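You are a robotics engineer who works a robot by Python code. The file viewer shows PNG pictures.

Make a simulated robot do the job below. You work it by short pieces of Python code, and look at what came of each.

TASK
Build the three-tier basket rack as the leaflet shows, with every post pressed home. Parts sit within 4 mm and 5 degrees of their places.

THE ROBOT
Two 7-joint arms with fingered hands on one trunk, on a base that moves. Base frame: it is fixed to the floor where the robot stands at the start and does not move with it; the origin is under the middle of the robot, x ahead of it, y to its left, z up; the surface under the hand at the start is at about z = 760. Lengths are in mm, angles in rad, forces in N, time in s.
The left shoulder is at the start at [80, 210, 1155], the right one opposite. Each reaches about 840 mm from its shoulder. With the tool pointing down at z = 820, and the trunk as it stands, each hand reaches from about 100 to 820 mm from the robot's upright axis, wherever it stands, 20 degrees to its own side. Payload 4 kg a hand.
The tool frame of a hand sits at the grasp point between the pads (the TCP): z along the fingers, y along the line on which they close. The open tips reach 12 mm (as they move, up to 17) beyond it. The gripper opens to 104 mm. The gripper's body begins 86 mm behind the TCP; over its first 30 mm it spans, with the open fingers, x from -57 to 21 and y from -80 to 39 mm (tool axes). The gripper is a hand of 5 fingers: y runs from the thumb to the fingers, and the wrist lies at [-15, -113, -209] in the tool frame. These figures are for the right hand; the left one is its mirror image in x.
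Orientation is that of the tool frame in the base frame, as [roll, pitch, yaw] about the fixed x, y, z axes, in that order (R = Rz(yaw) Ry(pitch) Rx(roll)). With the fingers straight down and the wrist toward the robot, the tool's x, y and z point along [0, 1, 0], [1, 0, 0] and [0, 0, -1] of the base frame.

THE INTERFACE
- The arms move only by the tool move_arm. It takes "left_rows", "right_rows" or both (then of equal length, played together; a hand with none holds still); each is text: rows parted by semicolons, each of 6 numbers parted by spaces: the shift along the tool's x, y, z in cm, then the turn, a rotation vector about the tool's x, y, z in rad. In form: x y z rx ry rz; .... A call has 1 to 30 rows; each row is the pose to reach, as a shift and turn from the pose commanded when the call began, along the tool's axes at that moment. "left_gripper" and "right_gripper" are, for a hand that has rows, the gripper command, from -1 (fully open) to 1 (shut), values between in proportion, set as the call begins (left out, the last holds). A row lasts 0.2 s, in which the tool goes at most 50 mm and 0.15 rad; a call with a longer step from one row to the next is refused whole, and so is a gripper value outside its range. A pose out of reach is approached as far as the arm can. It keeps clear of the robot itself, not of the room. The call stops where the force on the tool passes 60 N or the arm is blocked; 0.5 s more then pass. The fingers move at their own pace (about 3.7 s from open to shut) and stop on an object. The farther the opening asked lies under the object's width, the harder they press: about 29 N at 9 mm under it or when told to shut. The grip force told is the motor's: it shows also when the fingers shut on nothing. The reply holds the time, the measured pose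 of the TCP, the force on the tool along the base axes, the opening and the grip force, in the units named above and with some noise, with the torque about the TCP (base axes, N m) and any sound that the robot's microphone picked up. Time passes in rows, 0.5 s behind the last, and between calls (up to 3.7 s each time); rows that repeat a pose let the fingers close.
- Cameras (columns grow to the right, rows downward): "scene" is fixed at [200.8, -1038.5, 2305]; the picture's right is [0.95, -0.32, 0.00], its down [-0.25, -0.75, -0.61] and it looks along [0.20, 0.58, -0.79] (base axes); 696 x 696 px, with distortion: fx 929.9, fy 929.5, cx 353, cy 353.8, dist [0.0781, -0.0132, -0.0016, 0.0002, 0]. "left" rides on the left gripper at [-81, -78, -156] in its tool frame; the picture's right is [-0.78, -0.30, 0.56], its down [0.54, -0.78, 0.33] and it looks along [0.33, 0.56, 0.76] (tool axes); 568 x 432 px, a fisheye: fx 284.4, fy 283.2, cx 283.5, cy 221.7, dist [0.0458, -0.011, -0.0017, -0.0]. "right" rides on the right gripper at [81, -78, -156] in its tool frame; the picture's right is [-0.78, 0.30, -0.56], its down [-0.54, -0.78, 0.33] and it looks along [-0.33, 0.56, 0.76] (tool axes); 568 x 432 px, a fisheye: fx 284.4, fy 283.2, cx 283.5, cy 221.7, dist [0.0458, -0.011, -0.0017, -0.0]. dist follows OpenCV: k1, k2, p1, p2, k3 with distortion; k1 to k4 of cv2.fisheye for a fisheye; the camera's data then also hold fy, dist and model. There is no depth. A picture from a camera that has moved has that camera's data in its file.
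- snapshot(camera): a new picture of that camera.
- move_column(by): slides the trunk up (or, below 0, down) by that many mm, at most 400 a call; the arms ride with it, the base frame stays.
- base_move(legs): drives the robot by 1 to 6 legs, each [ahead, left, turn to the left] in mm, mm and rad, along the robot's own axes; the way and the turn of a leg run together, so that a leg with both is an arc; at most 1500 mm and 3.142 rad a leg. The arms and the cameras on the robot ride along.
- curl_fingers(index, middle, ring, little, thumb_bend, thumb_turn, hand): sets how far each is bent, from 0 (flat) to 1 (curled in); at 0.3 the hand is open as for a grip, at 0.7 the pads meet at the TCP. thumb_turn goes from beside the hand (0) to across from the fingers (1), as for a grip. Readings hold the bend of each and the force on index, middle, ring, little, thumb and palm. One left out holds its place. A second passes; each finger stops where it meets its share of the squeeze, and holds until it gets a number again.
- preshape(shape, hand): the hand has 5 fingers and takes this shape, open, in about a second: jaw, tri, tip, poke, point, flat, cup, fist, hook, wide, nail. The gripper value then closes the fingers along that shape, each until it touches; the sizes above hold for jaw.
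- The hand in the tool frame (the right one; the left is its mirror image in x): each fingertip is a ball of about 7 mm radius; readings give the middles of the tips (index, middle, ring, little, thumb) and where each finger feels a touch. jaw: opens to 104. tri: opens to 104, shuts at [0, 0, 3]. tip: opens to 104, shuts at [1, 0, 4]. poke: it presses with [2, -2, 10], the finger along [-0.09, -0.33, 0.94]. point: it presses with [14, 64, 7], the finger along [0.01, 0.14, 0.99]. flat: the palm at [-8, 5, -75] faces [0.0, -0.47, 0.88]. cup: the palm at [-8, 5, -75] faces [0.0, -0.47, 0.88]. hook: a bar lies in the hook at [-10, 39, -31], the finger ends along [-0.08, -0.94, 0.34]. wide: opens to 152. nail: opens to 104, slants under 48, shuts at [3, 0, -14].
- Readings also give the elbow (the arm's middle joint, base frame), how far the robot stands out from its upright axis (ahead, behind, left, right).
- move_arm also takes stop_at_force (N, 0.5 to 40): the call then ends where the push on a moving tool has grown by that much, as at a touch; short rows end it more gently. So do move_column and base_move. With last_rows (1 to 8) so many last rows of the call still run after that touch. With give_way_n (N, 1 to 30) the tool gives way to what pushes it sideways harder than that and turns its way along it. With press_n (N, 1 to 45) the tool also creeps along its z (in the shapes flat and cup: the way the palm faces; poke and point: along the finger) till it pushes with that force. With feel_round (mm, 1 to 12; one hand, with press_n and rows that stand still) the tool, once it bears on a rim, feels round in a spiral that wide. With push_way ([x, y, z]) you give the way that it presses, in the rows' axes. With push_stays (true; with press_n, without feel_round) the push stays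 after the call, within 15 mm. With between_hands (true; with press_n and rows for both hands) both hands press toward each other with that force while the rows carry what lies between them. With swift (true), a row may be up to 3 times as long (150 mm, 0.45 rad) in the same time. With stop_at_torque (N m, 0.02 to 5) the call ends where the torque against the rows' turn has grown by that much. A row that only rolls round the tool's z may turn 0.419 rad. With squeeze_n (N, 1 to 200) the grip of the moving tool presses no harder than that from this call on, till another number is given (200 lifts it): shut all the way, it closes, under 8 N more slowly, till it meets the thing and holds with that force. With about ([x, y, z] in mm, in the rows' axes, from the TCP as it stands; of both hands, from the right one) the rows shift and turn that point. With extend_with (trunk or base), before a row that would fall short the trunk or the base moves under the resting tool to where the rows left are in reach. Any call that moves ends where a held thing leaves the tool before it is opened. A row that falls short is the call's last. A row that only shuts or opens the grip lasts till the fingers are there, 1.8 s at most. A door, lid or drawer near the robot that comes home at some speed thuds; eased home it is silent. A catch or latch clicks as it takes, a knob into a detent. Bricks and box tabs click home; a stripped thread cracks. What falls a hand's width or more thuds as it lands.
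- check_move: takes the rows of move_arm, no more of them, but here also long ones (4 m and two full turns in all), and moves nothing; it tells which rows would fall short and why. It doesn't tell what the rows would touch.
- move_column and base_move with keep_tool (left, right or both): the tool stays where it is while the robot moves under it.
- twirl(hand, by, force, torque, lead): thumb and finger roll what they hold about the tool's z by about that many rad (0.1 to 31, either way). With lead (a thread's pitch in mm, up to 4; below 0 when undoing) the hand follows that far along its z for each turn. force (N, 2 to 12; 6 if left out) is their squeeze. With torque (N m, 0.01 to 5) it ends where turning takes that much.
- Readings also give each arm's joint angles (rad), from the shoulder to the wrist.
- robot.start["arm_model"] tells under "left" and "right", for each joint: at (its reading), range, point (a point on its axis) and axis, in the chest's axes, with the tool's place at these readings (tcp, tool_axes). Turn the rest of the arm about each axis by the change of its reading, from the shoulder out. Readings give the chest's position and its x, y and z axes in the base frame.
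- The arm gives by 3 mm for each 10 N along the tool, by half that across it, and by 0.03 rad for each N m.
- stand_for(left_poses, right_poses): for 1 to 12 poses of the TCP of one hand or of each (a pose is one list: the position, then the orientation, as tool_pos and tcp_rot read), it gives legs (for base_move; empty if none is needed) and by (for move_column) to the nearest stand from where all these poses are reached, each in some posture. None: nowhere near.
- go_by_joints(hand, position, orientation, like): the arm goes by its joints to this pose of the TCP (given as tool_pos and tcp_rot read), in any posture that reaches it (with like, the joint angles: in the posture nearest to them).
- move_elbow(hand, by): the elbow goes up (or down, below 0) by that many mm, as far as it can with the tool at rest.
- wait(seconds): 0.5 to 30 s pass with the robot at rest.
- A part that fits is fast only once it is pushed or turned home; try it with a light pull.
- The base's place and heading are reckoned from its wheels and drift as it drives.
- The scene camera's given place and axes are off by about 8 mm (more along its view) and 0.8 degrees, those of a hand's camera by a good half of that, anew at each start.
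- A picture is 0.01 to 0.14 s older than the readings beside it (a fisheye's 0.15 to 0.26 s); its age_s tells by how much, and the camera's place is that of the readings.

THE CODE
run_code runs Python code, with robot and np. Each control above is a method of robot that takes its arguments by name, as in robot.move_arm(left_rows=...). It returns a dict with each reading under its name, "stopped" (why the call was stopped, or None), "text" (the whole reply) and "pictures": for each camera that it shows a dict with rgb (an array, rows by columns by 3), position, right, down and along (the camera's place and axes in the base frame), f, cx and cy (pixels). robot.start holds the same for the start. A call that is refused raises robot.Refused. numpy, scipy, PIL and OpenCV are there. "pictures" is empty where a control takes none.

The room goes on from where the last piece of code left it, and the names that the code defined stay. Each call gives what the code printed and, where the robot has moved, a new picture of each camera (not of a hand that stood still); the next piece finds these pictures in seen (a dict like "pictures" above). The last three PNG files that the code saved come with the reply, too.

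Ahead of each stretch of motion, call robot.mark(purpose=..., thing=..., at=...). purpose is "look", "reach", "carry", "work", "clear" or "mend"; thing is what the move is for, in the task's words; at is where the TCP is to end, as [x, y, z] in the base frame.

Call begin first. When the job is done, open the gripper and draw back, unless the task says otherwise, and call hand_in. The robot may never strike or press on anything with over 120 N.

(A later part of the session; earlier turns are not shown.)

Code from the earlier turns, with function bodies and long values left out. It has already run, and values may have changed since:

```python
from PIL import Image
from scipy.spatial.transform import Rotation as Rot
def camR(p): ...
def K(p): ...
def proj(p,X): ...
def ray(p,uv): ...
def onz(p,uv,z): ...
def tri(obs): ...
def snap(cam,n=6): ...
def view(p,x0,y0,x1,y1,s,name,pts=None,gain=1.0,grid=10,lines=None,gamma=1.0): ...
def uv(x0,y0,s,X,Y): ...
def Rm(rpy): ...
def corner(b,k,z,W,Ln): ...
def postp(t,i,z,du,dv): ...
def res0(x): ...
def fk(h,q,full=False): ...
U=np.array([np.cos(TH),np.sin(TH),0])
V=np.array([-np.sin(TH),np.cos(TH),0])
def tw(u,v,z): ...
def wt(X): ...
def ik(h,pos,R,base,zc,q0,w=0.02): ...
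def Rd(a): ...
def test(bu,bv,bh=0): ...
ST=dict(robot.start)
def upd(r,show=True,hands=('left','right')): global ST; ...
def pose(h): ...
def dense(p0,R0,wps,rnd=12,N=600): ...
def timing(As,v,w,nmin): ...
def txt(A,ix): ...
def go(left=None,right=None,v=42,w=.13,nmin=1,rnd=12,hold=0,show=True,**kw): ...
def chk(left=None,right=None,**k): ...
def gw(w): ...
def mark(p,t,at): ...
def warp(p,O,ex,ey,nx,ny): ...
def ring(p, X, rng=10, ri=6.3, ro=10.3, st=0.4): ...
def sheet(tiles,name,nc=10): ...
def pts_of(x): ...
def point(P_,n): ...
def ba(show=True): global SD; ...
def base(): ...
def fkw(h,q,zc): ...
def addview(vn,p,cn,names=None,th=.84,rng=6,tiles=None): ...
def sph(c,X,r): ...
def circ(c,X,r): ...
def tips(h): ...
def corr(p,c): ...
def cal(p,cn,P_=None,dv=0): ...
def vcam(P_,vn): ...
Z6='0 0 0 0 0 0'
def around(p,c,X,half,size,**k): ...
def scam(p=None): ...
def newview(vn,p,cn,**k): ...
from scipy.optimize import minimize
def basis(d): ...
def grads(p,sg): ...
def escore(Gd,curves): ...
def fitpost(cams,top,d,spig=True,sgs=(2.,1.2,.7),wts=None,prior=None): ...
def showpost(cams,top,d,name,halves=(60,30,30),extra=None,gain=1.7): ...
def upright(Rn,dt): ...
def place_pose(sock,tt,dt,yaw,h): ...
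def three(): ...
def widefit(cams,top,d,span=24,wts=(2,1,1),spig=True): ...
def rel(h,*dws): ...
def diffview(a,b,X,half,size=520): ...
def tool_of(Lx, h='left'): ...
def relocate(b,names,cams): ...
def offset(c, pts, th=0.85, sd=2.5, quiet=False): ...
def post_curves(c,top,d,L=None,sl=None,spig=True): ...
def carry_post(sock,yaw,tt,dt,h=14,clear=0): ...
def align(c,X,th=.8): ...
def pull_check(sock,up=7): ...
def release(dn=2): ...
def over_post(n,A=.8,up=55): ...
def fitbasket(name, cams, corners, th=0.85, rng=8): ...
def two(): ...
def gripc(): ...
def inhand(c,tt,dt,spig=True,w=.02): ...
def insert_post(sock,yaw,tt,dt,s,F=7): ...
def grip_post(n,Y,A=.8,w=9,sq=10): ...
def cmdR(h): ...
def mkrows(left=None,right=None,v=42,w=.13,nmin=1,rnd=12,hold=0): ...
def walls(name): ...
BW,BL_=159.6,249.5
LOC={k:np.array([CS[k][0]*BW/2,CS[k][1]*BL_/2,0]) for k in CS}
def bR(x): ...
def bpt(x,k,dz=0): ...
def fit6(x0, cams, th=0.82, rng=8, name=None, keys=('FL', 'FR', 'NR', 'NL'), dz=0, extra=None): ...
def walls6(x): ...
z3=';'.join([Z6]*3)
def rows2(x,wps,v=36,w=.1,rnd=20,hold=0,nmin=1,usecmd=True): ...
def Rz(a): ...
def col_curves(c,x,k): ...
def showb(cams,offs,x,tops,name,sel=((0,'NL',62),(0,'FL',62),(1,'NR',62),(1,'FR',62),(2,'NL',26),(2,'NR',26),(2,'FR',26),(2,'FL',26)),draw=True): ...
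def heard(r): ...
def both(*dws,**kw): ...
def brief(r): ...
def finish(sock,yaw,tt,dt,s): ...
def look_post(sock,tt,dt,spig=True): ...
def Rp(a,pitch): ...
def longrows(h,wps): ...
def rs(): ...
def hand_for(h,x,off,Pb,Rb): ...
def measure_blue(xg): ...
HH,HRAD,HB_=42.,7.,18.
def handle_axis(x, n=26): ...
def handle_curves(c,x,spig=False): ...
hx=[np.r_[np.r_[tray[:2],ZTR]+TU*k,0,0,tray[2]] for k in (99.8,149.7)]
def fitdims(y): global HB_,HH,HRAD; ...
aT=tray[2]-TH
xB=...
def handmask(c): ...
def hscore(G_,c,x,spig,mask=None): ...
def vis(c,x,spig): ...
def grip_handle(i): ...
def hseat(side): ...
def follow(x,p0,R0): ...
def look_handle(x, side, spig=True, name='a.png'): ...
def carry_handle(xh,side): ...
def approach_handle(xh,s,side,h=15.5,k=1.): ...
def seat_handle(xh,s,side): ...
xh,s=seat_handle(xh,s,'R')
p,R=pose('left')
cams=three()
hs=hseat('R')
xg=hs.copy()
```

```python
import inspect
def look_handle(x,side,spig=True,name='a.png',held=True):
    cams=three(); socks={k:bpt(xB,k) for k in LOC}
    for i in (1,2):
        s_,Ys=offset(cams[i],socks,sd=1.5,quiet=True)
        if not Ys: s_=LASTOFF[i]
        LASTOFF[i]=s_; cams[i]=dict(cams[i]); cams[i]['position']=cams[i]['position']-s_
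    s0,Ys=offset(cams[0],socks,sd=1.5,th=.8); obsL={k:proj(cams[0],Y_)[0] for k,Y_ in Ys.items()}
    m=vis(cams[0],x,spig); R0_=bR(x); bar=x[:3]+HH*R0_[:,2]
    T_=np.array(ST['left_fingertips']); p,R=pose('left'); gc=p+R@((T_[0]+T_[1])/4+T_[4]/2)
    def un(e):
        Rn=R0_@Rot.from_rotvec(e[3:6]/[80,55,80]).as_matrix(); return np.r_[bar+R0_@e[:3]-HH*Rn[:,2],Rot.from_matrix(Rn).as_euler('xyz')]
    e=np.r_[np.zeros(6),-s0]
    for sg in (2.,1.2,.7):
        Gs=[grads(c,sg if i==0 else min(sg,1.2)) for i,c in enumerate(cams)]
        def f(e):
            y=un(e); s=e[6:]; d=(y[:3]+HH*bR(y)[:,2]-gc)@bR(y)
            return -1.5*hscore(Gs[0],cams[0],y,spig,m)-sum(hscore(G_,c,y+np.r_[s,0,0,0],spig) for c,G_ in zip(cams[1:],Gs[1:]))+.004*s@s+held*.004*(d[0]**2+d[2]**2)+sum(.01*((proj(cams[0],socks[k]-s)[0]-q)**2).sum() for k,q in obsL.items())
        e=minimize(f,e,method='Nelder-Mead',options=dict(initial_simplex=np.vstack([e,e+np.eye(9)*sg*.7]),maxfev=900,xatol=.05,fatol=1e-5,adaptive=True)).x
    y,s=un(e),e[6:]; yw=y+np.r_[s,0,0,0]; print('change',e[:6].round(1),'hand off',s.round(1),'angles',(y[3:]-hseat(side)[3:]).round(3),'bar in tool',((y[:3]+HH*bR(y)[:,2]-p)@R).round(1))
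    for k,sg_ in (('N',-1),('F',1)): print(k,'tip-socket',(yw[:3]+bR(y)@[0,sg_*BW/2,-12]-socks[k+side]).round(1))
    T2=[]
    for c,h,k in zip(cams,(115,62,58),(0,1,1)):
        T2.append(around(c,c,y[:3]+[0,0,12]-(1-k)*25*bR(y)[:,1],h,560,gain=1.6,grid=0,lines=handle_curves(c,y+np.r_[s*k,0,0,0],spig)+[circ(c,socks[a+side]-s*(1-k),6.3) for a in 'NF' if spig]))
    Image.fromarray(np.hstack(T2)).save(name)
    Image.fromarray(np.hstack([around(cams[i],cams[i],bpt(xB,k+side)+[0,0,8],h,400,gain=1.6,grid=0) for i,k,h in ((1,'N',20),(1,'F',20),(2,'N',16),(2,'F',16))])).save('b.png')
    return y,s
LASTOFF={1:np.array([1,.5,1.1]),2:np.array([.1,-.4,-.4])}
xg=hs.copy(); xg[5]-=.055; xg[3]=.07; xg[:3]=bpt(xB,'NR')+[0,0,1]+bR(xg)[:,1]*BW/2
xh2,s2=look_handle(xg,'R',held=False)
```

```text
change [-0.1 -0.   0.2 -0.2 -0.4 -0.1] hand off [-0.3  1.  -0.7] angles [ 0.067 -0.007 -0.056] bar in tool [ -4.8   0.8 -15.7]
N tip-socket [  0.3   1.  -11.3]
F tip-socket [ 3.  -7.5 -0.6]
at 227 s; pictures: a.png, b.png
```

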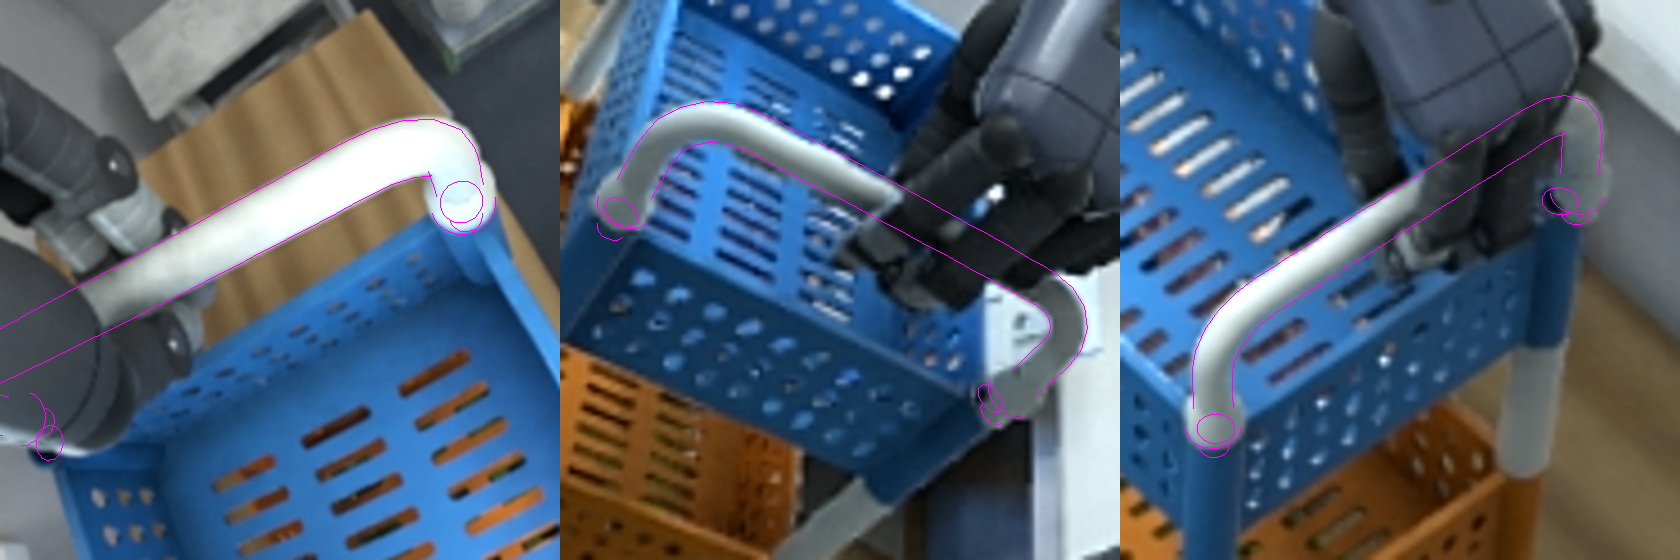

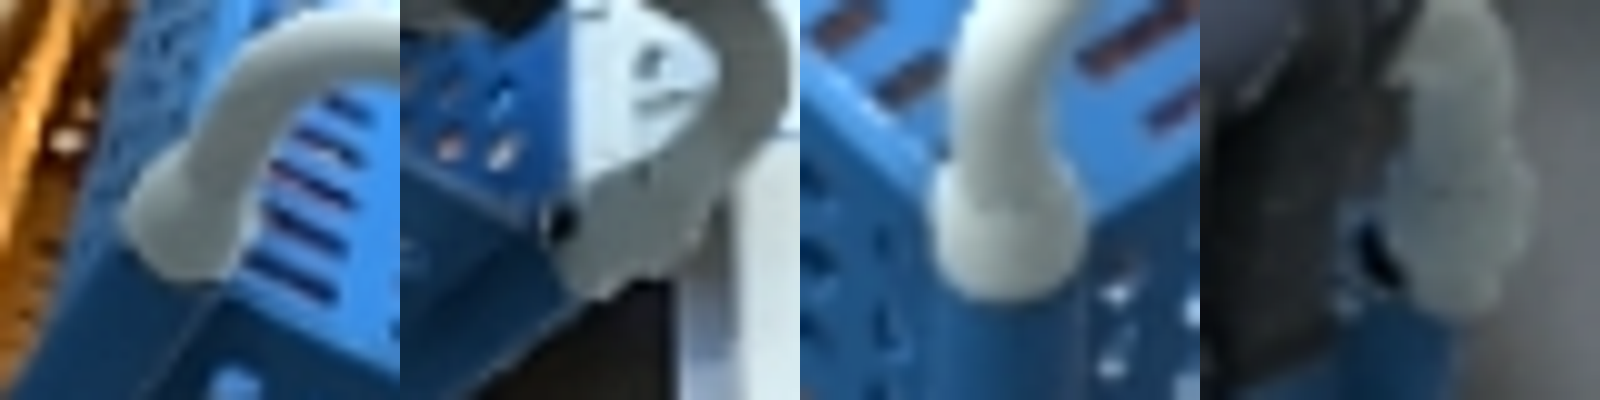

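```python
p,R=pose('left'); hs=hseat('R'); barz=(xh2[:3]+HH*bR(xh2)[:,2])[2]
Rn=Rz(xB[5])@Rm([np.pi,0,0]); Pn=np.r_[(hs[:3]-s2)[:2],barz+3.5]+Rn@np.array([-3,1.,0])
print(Pn-p,wt(Pn-p))
mark('mend','handle',Pn)
r=upd(robot.move_arm(left_rows=';'.join([Z6]*2),left_gripper=gw(32)),show=False); print(r['left_width'],r['left_finger forces'])
r=go(left=[(Pn,Rn)],v=8,show=False); print(r['left_finger forces'])
xh2,s2=look_handle(xh2,'R',held=False)
```

```text
[-3.7784 -0.3293 19.2335] [-3.6766  0.9312 19.2335]
32.0 [0.1, 0.0, 0.0, 0.1, 0.1, 0.0]
[0.0, 0.0, 0.0, 0.0, 0.0, 0.0]
change [ 0.7  0.6  0.  -0.5  0.9 -0. ] hand off [-0.5  1.6 -1.6] angles [ 0.061  0.01  -0.055] bar in tool [-1.4  2.8  3.8]
N tip-socket [  0.2   1.9 -11.6]
F tip-socket [ 3.  -6.5 -1.9]
at 230 s; pictures: scene, left, a.png, b.png
```

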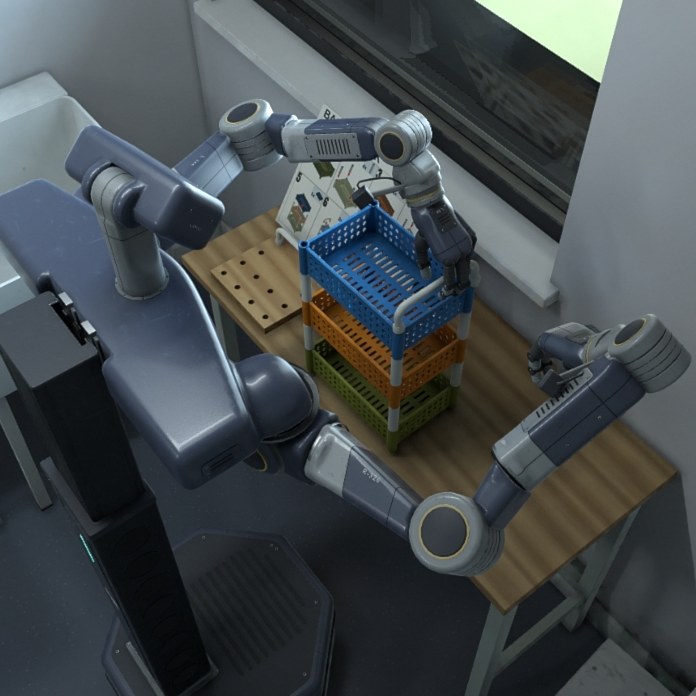

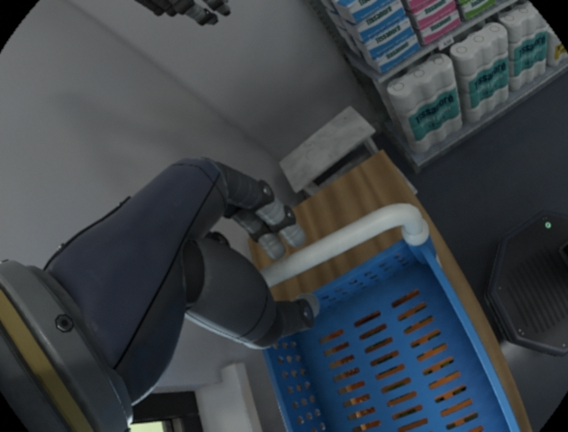

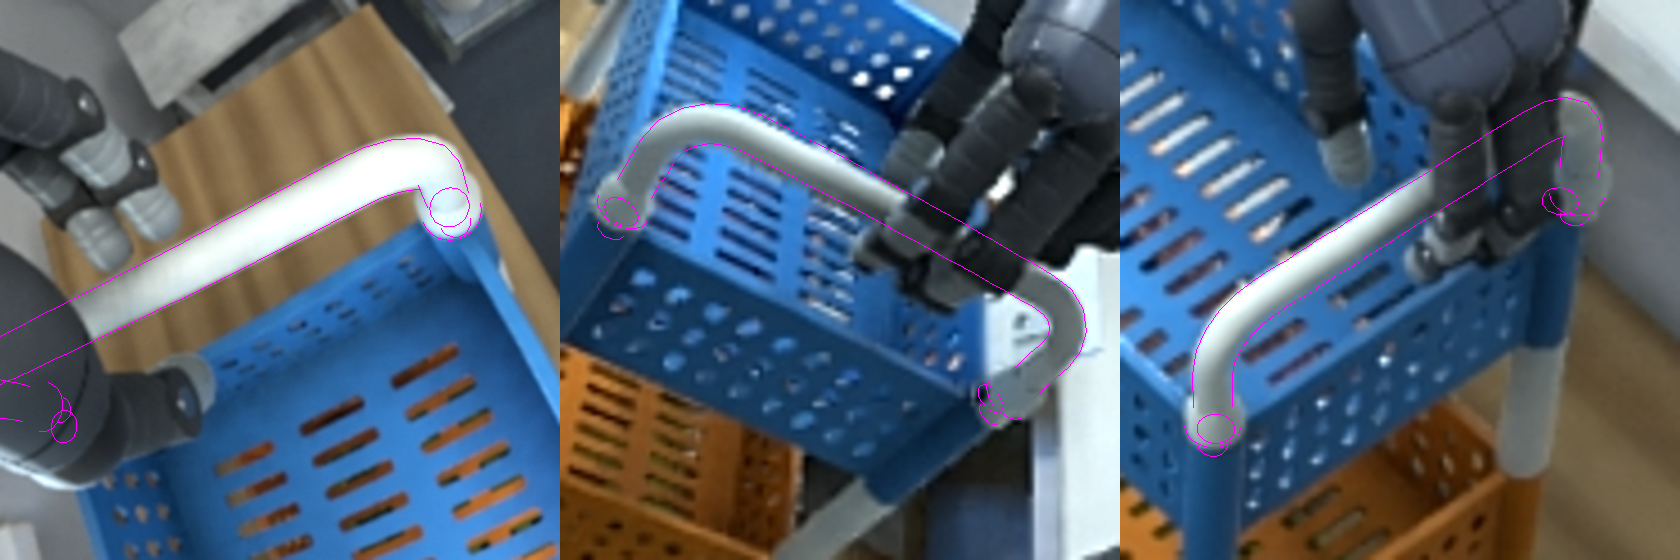

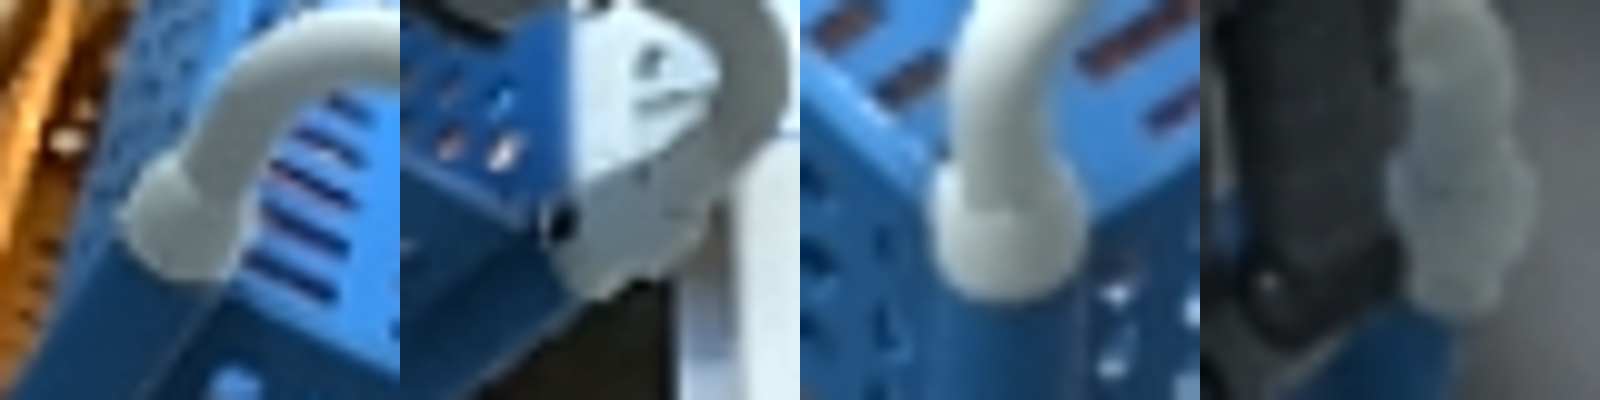

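```python
mark('mend','handle',pose('left')[0])
r=upd(robot.move_arm(left_rows=z3,left_gripper=gw(5),squeeze_n=8),hands=['left'])
xh2,s2=look_handle(xh2,'R',held=False)
```

```text
time: 231.3
left_tool_pos: [641.6, -118.8, 1193.2]
left_force: [0.3, -0.9, -0.2]
left_mean force: [0.23, -0.04, 0.13]
left_moment: [-0.02, 0.0, 0.01]
left_width: 9.3
left_gripper_force: 8.0
left_finger forces: [3.6, 3.0, 0.0, 0.1, 6.2, 0.0]
left_fingertips: [[-8.6, 9.9, 3.9], [7.9, 10.1, 4.0], [25.2, -7.6, -63.3], [36.8, -7.9, -68.1], [0.1, -12.7, 2.1]]
left_touch: [[-8.4, 4.6, 3.2], [8.6, 5.1, 2.0], -, -, [0.2, -6.4, 1.7]]
left joints allow a turn about the tool's z of: [1.047, -0.873]
  left uvz [ 566.9 -323.1 1193.2] rot [3.14, 0.001, 0.378] q [ 0.12  1.71 -1.21  1.22  1.83 -1.36 -0.39] elbow [ 468.   50. 1290.]
  chest [170.4, -172.9, 1255.6] stopped: None
change [-4.5 -0.3 -1.   0.1 -0.5  3.2] hand off [-0.4  1.2 -0.7] angles [ 0.063 -0.003 -0.016] bar in tool [-1.4 -1.8  4.2]
N tip-socket [  0.1   2.1 -11.8]
F tip-socket [ 0.7 -0.3 -1.8]
at 231 s; pictures: scene, left, a.png, b.png
```

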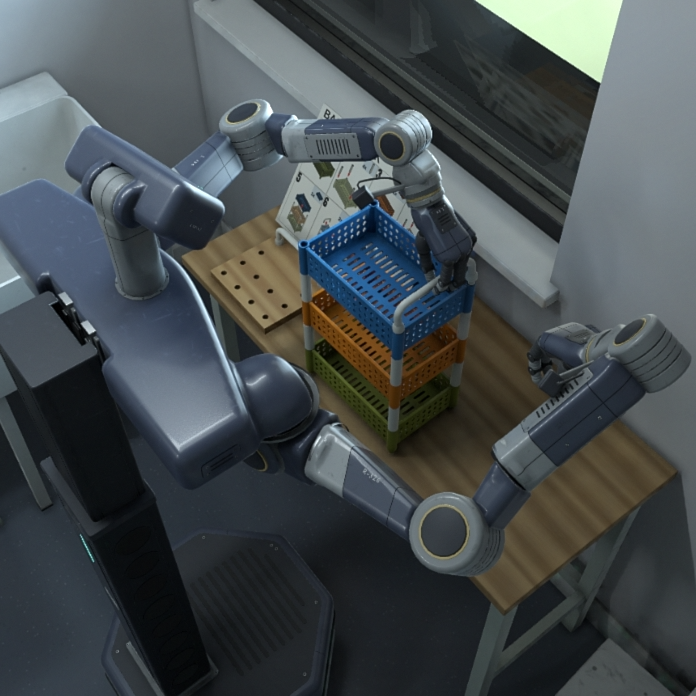

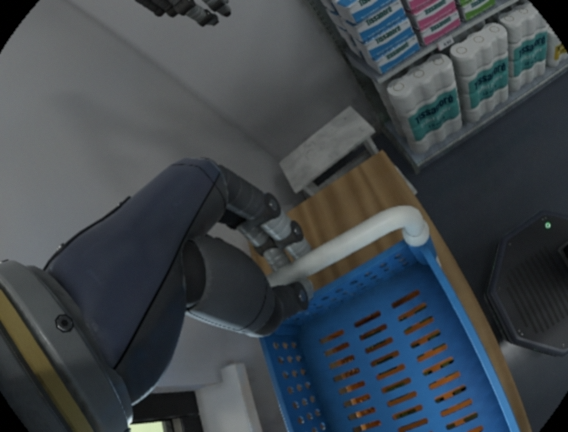

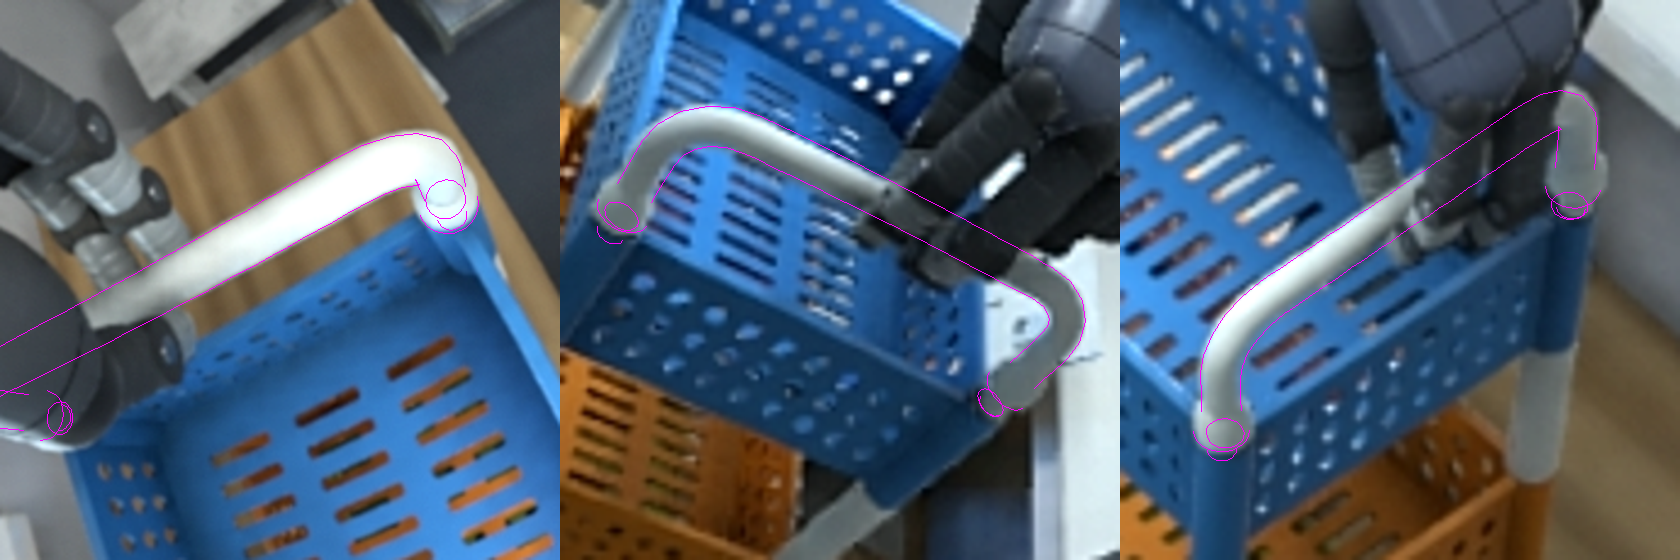

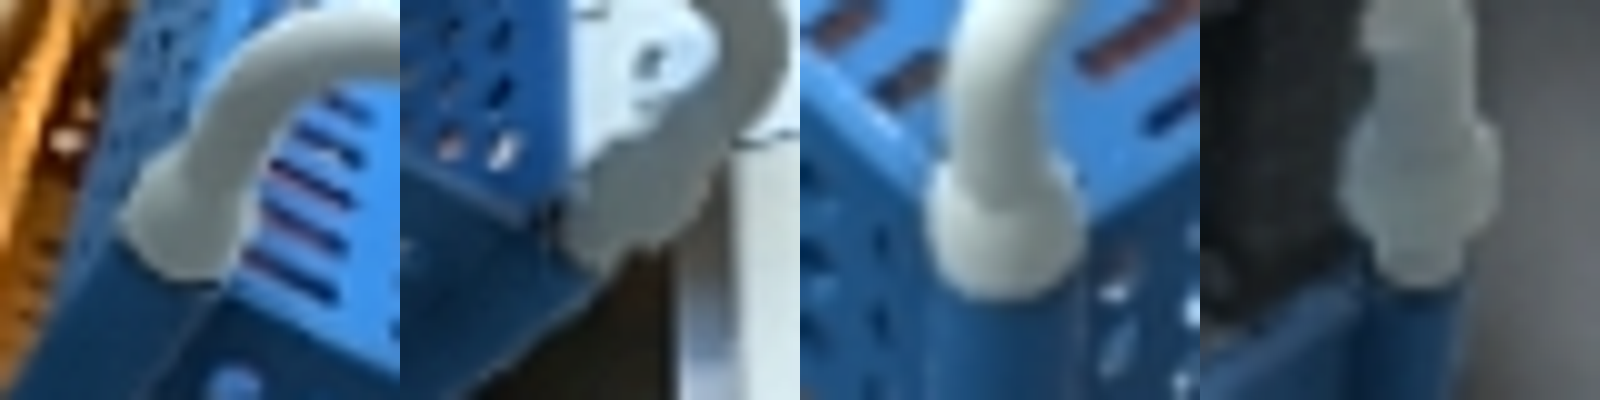

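```python
p,R=pose('left'); nb=xh2[:3]+bR(xh2)@[0,-BW/2,-4]; Rh=Rz(xh2[5]+.008); Ph=nb-Rh@[0,-BW/2,-4]-[0,0,1.8]
Pn,Rn=hand_for('left',xh2,np.zeros(3),Ph,Rh); print(wt(Pn-p))
mark('mend','handle',Pn)
r=go(left=[(Pn,Rn)],v=2,w=.02,stop_at_force=5)
xh2,s2=look_handle(follow(xh2,p,R),'R',spig=False,held=False)
```

```text
[ 3.9205  0.5904 -6.8007]
time: 232.9
left_tool_pos: [645.2, -117.1, 1186.7]
left_force: [0.6, 0.3, 1.0]
left_moment: [0.0, 0.01, 0.02]
left_width: 9.3
left_gripper_force: 8.0
left_finger forces: [3.4, 2.9, 0.0, 0.1, 6.3, 0.0]
left_fingertips: [[-8.6, 9.9, 3.9], [7.9, 10.1, 4.0], [25.3, -4.5, -65.1], [37.2, -5.0, -71.3], [0.1, -12.7, 2.1]]
left_touch: [[-8.6, 5.6, 2.6], [7.9, 5.2, 1.5], -, -, [0.3, -7.4, 0.7]]
left joints allow a turn about the tool's z of: [1.047, -0.873]
  left uvz [ 570.8 -322.7 1186.7] rot [-3.139, 0.055, 0.386] q [ 0.1   1.69 -1.2   1.17  1.85 -1.38 -0.4 ] elbow [ 473.   45. 1283.]
  chest [170.3, -172.8, 1255.6] stopped: None
change [-0.2 -0.8  1.3  0.4 -1.5  0.6] hand off [-0.4  1.7 -1.6] angles [ 0.014 -0.026 -0.001] bar in tool [-2.4 -2.   3. ]
N tip-socket [  0.5   0.4 -14.1]
F tip-socket [  0.5   0.3 -11.9]
at 233 s; pictures: scene, left, a.png, b.png
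```

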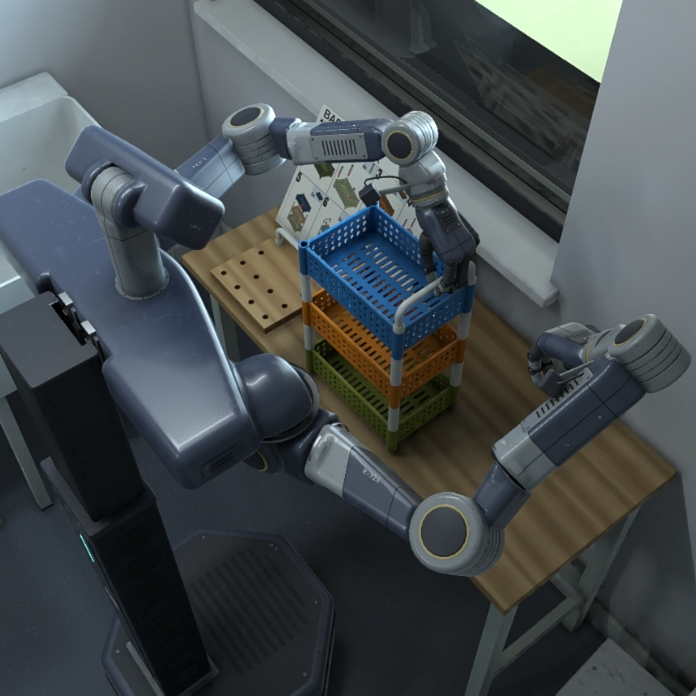

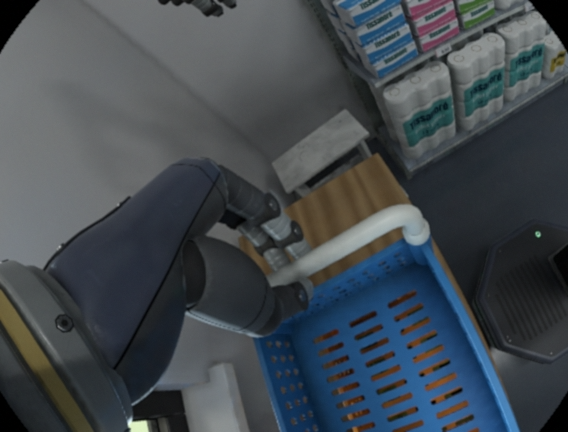

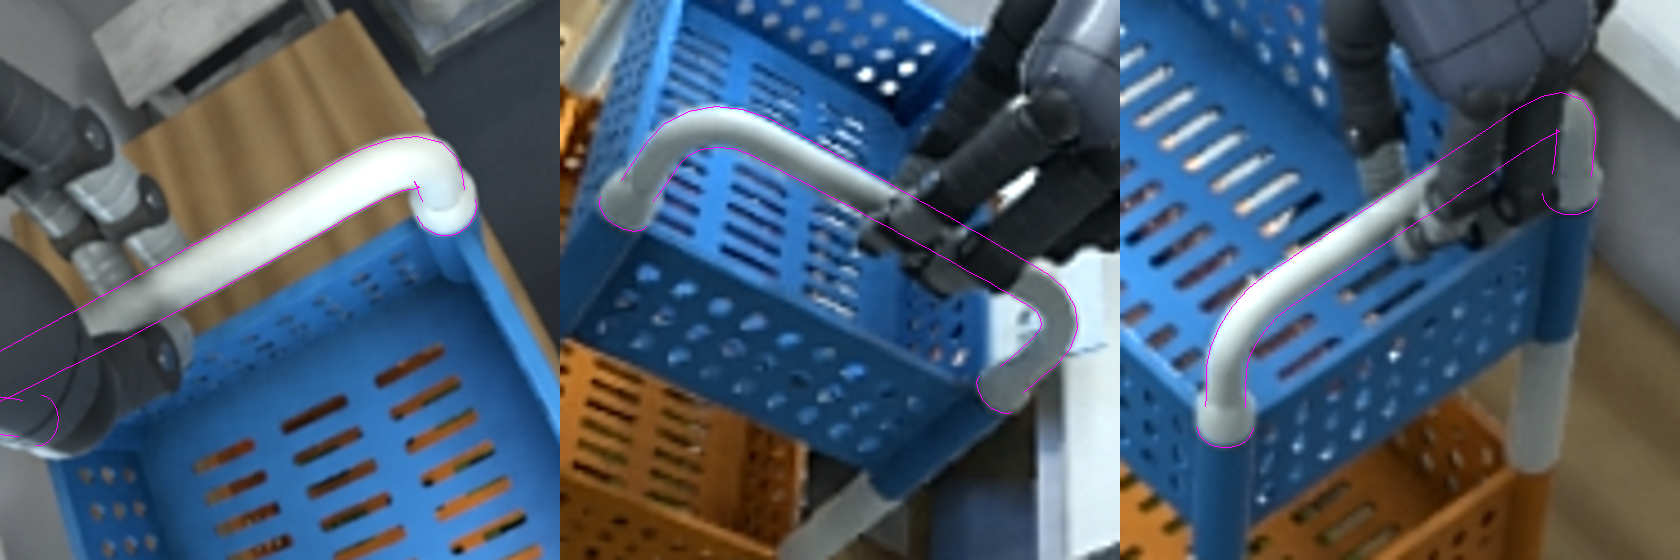

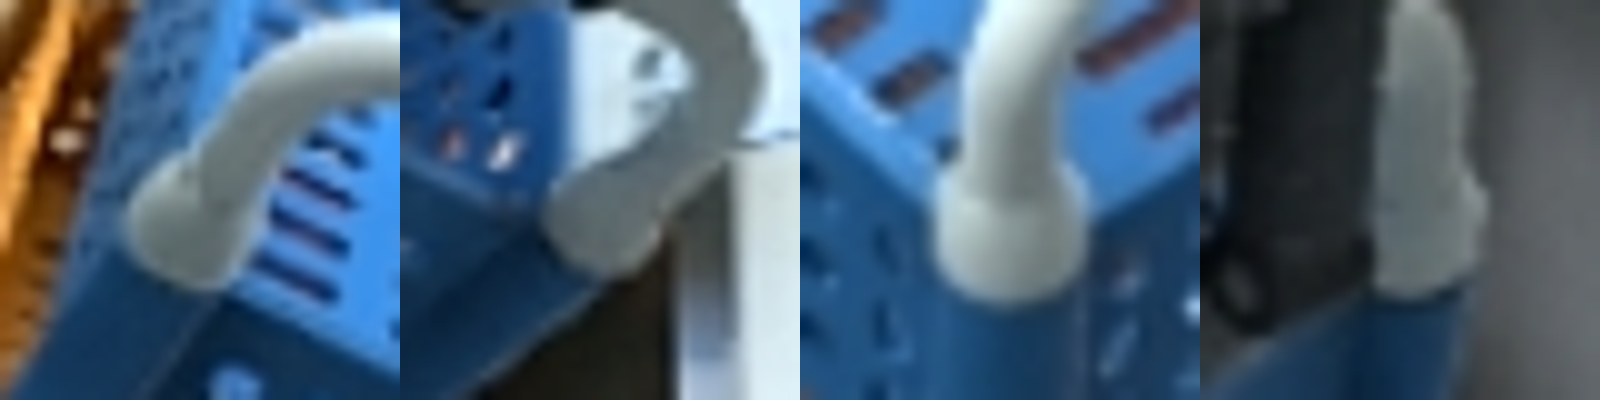

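```python
def press_handle(F=18):
    p,R=pose('left'); Rn=Rz(xB[5])@Rm([np.pi,0,0]); mark('work','handle',p+[0,0,9])
    r=upd(robot.move_arm(left_rows=';'.join([Z6]*2),left_gripper=gw(22)),show=False); print(r['left_width'],r['left_finger forces'])
    go(left=[(p+[0,0,19],Rn)],v=10,show=False)
    r=upd(robot.move_arm(left_rows=';'.join([Z6]*2),left_gripper=gw(1),squeeze_n=20),show=False); print(r['left_width'],r['left_fingertips'],r['left_finger forces'])
    r=upd(robot.move_arm(left_rows=rel('left',*[(0,0,-z) for z in (3,6,8,10,11.5,13,14.5,15.5)]),stop_at_force=F),hands=['left'])
press_handle()
xh2,s2=look_handle(xh2,'R',spig=False,held=False)
```

```text
22.4 [0.0, 0.1, 0.0, 0.0, 0.0, 0.0]
0.1 [[-9.6, 2.6, 2.3], [8.8, 2.5, 3.4], [24.0, -6.7, -58.2], [36.1, -7.9, -64.1], [0.4, -3.8, 2.1]] [0.0, 0.0, 0.0, 0.0, 0.0, 0.0]
time: 239.9
left_tool_pos: [643.9, -118.3, 1199.2]
left_force: [0.2, -0.4, 16.3]
left_moment: [0.08, -0.05, 0.02]
left_width: 0.1
left_gripper_force: 4.7
left_finger forces: [0.1, 12.0, 0.1, 0.0, 0.0, 0.0]
left_fingertips: [[-8.3, 1.6, 4.0], [9.4, -2.3, 0.6], [25.0, -5.6, -60.3], [36.8, -7.1, -66.0], [-1.5, -5.1, 3.0]]
left_touch: [-, [9.0, -4.0, 6.5], -, -, -]
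left joints allow a turn about the tool's z of: [1.047, -0.873]
  left uvz [ 569.2 -323.4 1199.2] rot [3.134, 0.001, 0.386] q [ 0.11  1.72 -1.2   1.19  1.84 -1.36 -0.39] elbow [ 467.   49. 1291.]
  chest [167.0, -172.7, 1254.1] stopped: None
change [ 1.   1.1 -0.1 -1.   1.8  0.2] hand off [-0.9  0.3 -0.8] angles [0.001 0.006 0.002] bar in tool [ 0.3 -1.8 15.4]
N tip-socket [  0.1  -0.1 -12.2]
F tip-socket [ -0.1   0.2 -12. ]
at 240 s; pictures: scene, left, a.png, b.png
```

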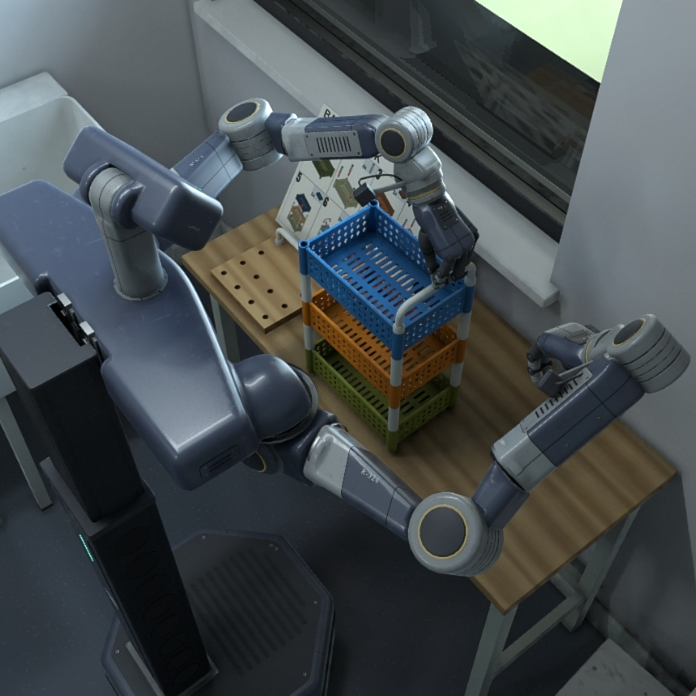

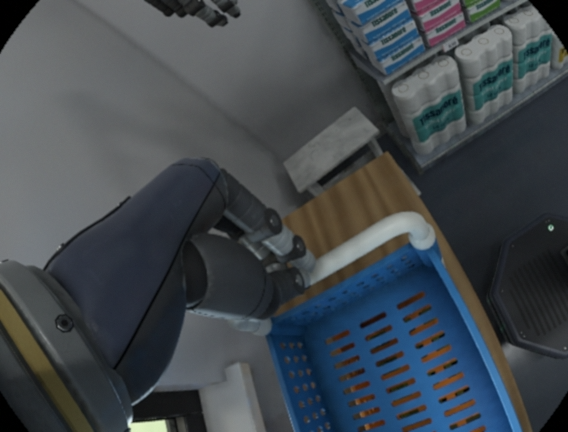

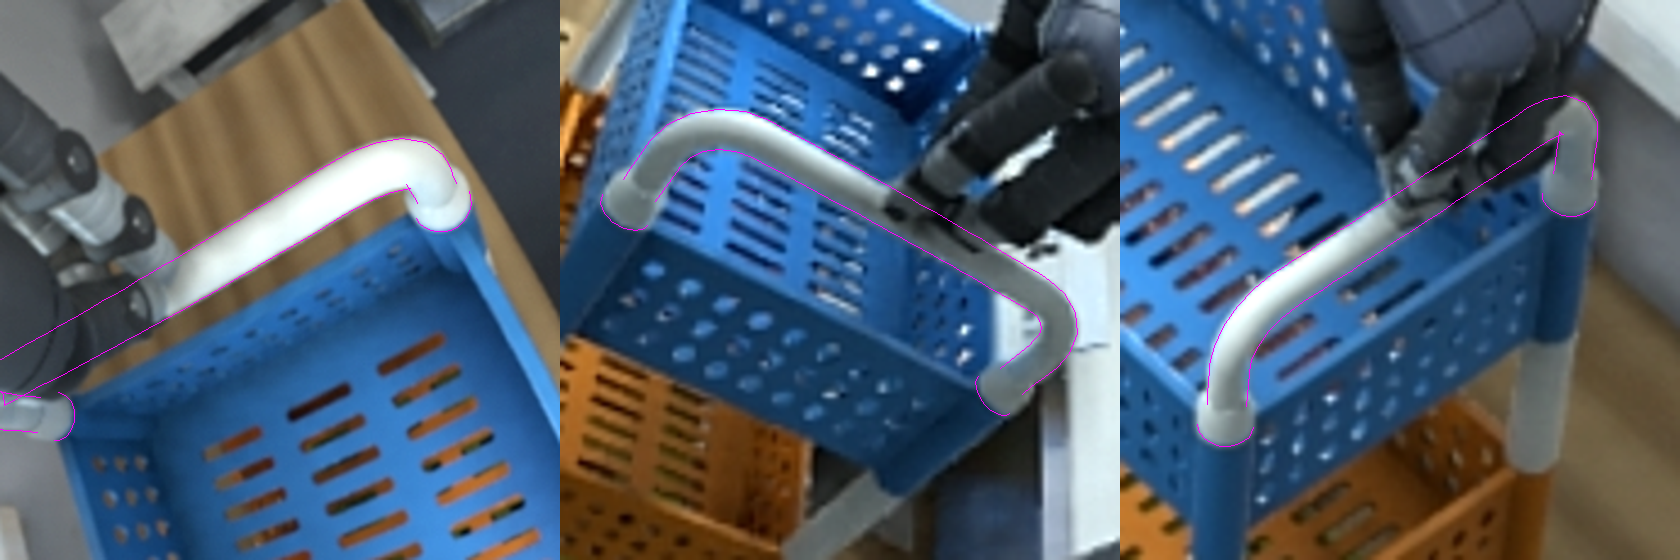

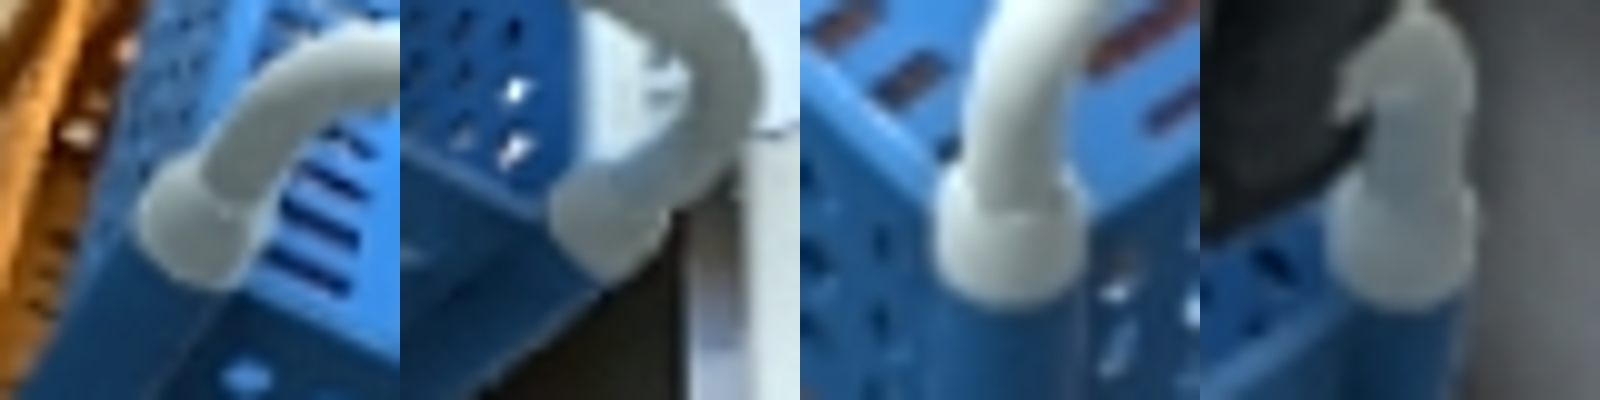

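```python
p,R=pose('left'); mark('clear','handle',p+[0,0,14])
r=upd(robot.move_arm(left_rows=rel('left',(0,0,4),(0,0,10),(0,0,22))),show=False); print(r['left_force'],heard(r))
p,R=pose('left'); HG=hx[1][:3]+[0,0,HH+3]
lw=[(p+[0,0,14],R),(np.r_[HG[:2],1215]-U*25,None),(HG+[0,0,150]-U*10,Rd(aT)),(HG+[0,0,32],Rd(aT))]
rows=mkrows(left=lw,rnd=14); t=robot.check_move(**rows)['text']; print(t[:200])
if t.startswith('every row'):
    mark('reach','handle',HG)
    r=upd(robot.move_arm(**rows,left_gripper=gw(34)),hands=['left'])
    cams=three()
    Image.fromarray(np.hstack([around(cams[0],cams[0],hx[1][:3]+[0,0,30],130,600,gain=1.6,grid=0,lines=handle_curves(cams[0],hx[1]))]+[around(c,c,hseat('R')[:3]+[0,0,12],62,600,gain=1.6,grid=0,lines=handle_curves(c,hseat('R'))) for c in cams[1:]])).save('a.png')
```

```text
[-0.6, 0.3, 0.4] []
every row is in reach
left fingertips at the last pose, as now bent (base frame): [[539.0, 357.0, 861.0], [530.0, 374.0, 863.0], [519.0, 386.0, 926.0], [514.0, 397.0, 932.0], [531.0, 362.0, 863.0]]
time: 246.9
left_tool_pos: [533.5, 365.2, 864.0]
left_force: [-0.3, 0.2, -1.3]
left_moment: [0.0, 0.03, 0.01]
left_width: 33.3
left_gripper_force: 0.1
left_finger forces: [0.0, 0.0, 0.0, 0.0, 0.0, 0.0]
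left_fingertips: [[-7.9, 24.3, 4.3], [8.5, 24.0, 4.5], [25.3, -6.5, -55.4], [36.3, -8.0, -60.8], [-0.4, -25.7, 2.4]]
left joints allow a turn about the tool's z of: [1.92, -2.967]
  left uvz [623.9 169.5 864. ] rot [-3.139, -0.004, 1.914] q [ 1.32  1.02 -1.63  1.46  0.88 -0.83  0.23] elbow [ 214.  247. 1097.]
  chest [167.4, -171.7, 1254.3] stopped: None
at 247 s; pictures: scene, left, a.png
```

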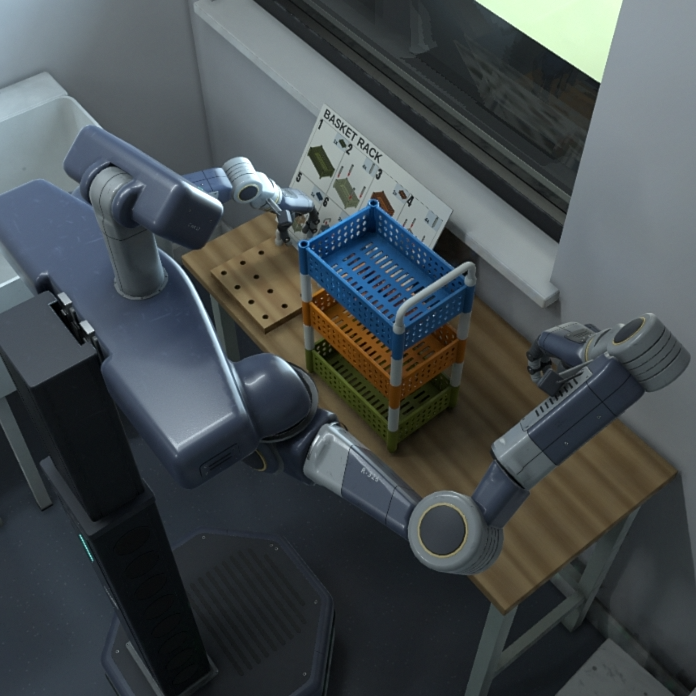

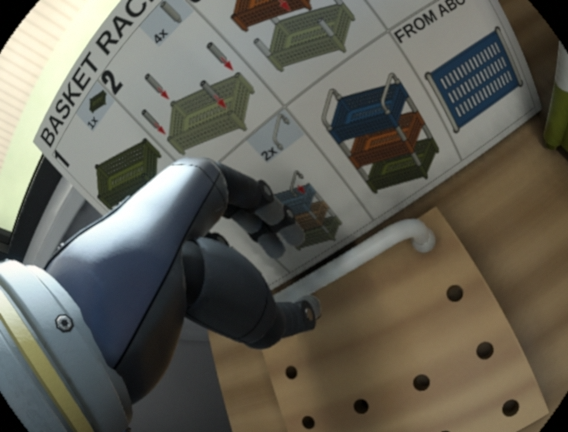

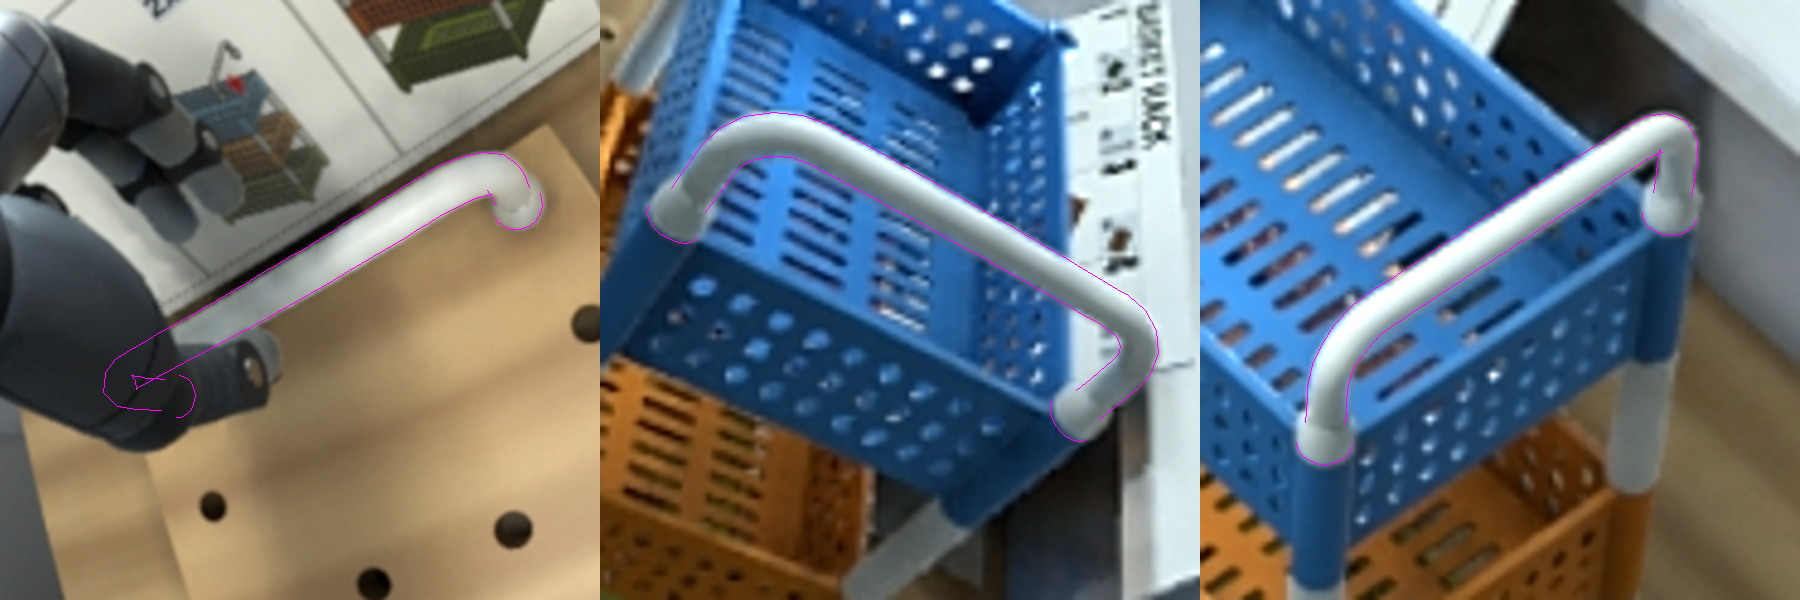

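```python
xh=grip_handle(1)
assert ST['left_gripper_force']>6
p,R=pose('left'); hs=hseat('L'); Pn,Rn=hand_for('left',xh,np.zeros(3),hs[:3]+[0,0,30],bR(hs)); zt=Pn[2]+22
lw=[(p+[0,0,70],R),(np.r_[p[:2],zt]-U*45-V*30,None),(np.r_[Pn[:2],zt],Rn),(Pn,Rn)]
rows=mkrows(left=lw,v=38,rnd=14); t=robot.check_move(**rows)['text']; print(t[:100]); assert t.startswith('every row')
mark('carry','handle',Pn-[0,0,30]); upd(robot.move_arm(**rows),hands=['left'])
xh,s=look_handle(follow(xh,p,R),'L')
```

```text
offset [-1.12 -1.96  0.99] [('h3', [-1.6, -2.2]), ('h4', [-0.9, -1.5]), ('h5', [-1.2, -1.5]), ('h6', [-1.4, -1.7]), ('h7', [-1.4, -2.2])] res [-0.3 -0.4 -0.1  1.4  0.3  0.6  0.3 -0.4 -0.6 -0.6]
handle offset [-0.4 -1.3  1. ]
bar in tool [ 2.4 -1.1  4.3] [0.0, 0.0, 0.1, 0.0, 0.0, 0.0]
time: 250.3
left_tool_pos: [533.8, 361.4, 835.7]
left_force: [0.8, 0.8, 0.3]
left_mean force: [0.08, 0.19, 0.19]
left_moment: [0.02, 0.0, 0.02]
left_width: 6.8
left_gripper_force: 11.0
left_finger forces: [5.6, 4.1, 0.0, 0.1, 9.8, 0.0]
left_fingertips: [[-8.6, 7.9, 2.9], [8.6, 8.9, 4.5], [23.5, -6.6, -63.4], [35.8, -8.1, -67.5], [0.2, -14.0, 3.5]]
left_touch: [[-9.1, 4.1, 4.6], [9.4, 3.2, 5.8], -, -, [-0.8, -9.2, 4.0]]
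left joints allow a turn about the tool's z of: [1.745, -2.793]
  left uvz [622.9 165.8 835.7] rot [3.136, 0.004, 1.923] q [ 1.33  0.96 -1.66  1.41  0.84 -0.77  0.22] elbow [ 210.  239. 1084.]
  chest [167.3, -171.7, 1254.3] stopped: None
every row is in reach
left fingertips at the last pose, as now bent (base frame): [[541.0, 104.0, 12
time: 254.7
left_tool_pos: [548.1, 114.5, 1217.5]
left_force: [-0.2, -0.2, 0.4]
left_moment: [-0.01, -0.01, -0.01]
left_width: 6.8
left_gripper_force: 11.3
left_finger forces: [5.8, 3.7, 0.1, 0.0, 9.4, 0.0]
left_fingertips: [[-8.6, 8.5, 3.3], [8.6, 8.9, 4.5], [25.3, -3.7, -67.0], [37.4, -5.0, -70.7], [-0.3, -13.6, 3.3]]
left_touch: [[-9.2, 3.8, 5.4], [9.2, 4.0, 5.4], -, -, [-0.9, -9.0, 4.3]]
left joints allow a turn about the tool's z of: [0.873, -0.349]
  left uvz [ 555.3  -72.1 1217.5] rot [3.138, 0.006, 0.383] q [ 0.78  1.68 -1.05  1.43  2.09 -1.63 -0.7 ] elbow [ 372.  219. 1277.]
  chest [167.7, -171.7, 1254.0] stopped: None
change [-2.   2.5 -0.4 -1.4 -2.5  0.9] hand off [-2.3 -3.2  0.1] angles [-0.02  -0.044  0.014] bar in tool [ 4.6 -3.2  4.8]
N tip-socket [-0.8 -3.6 19.2]
F tip-socket [-1.6 -1.7 16.1]
at 255 s; pictures: scene, left, a.png, b.png
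```

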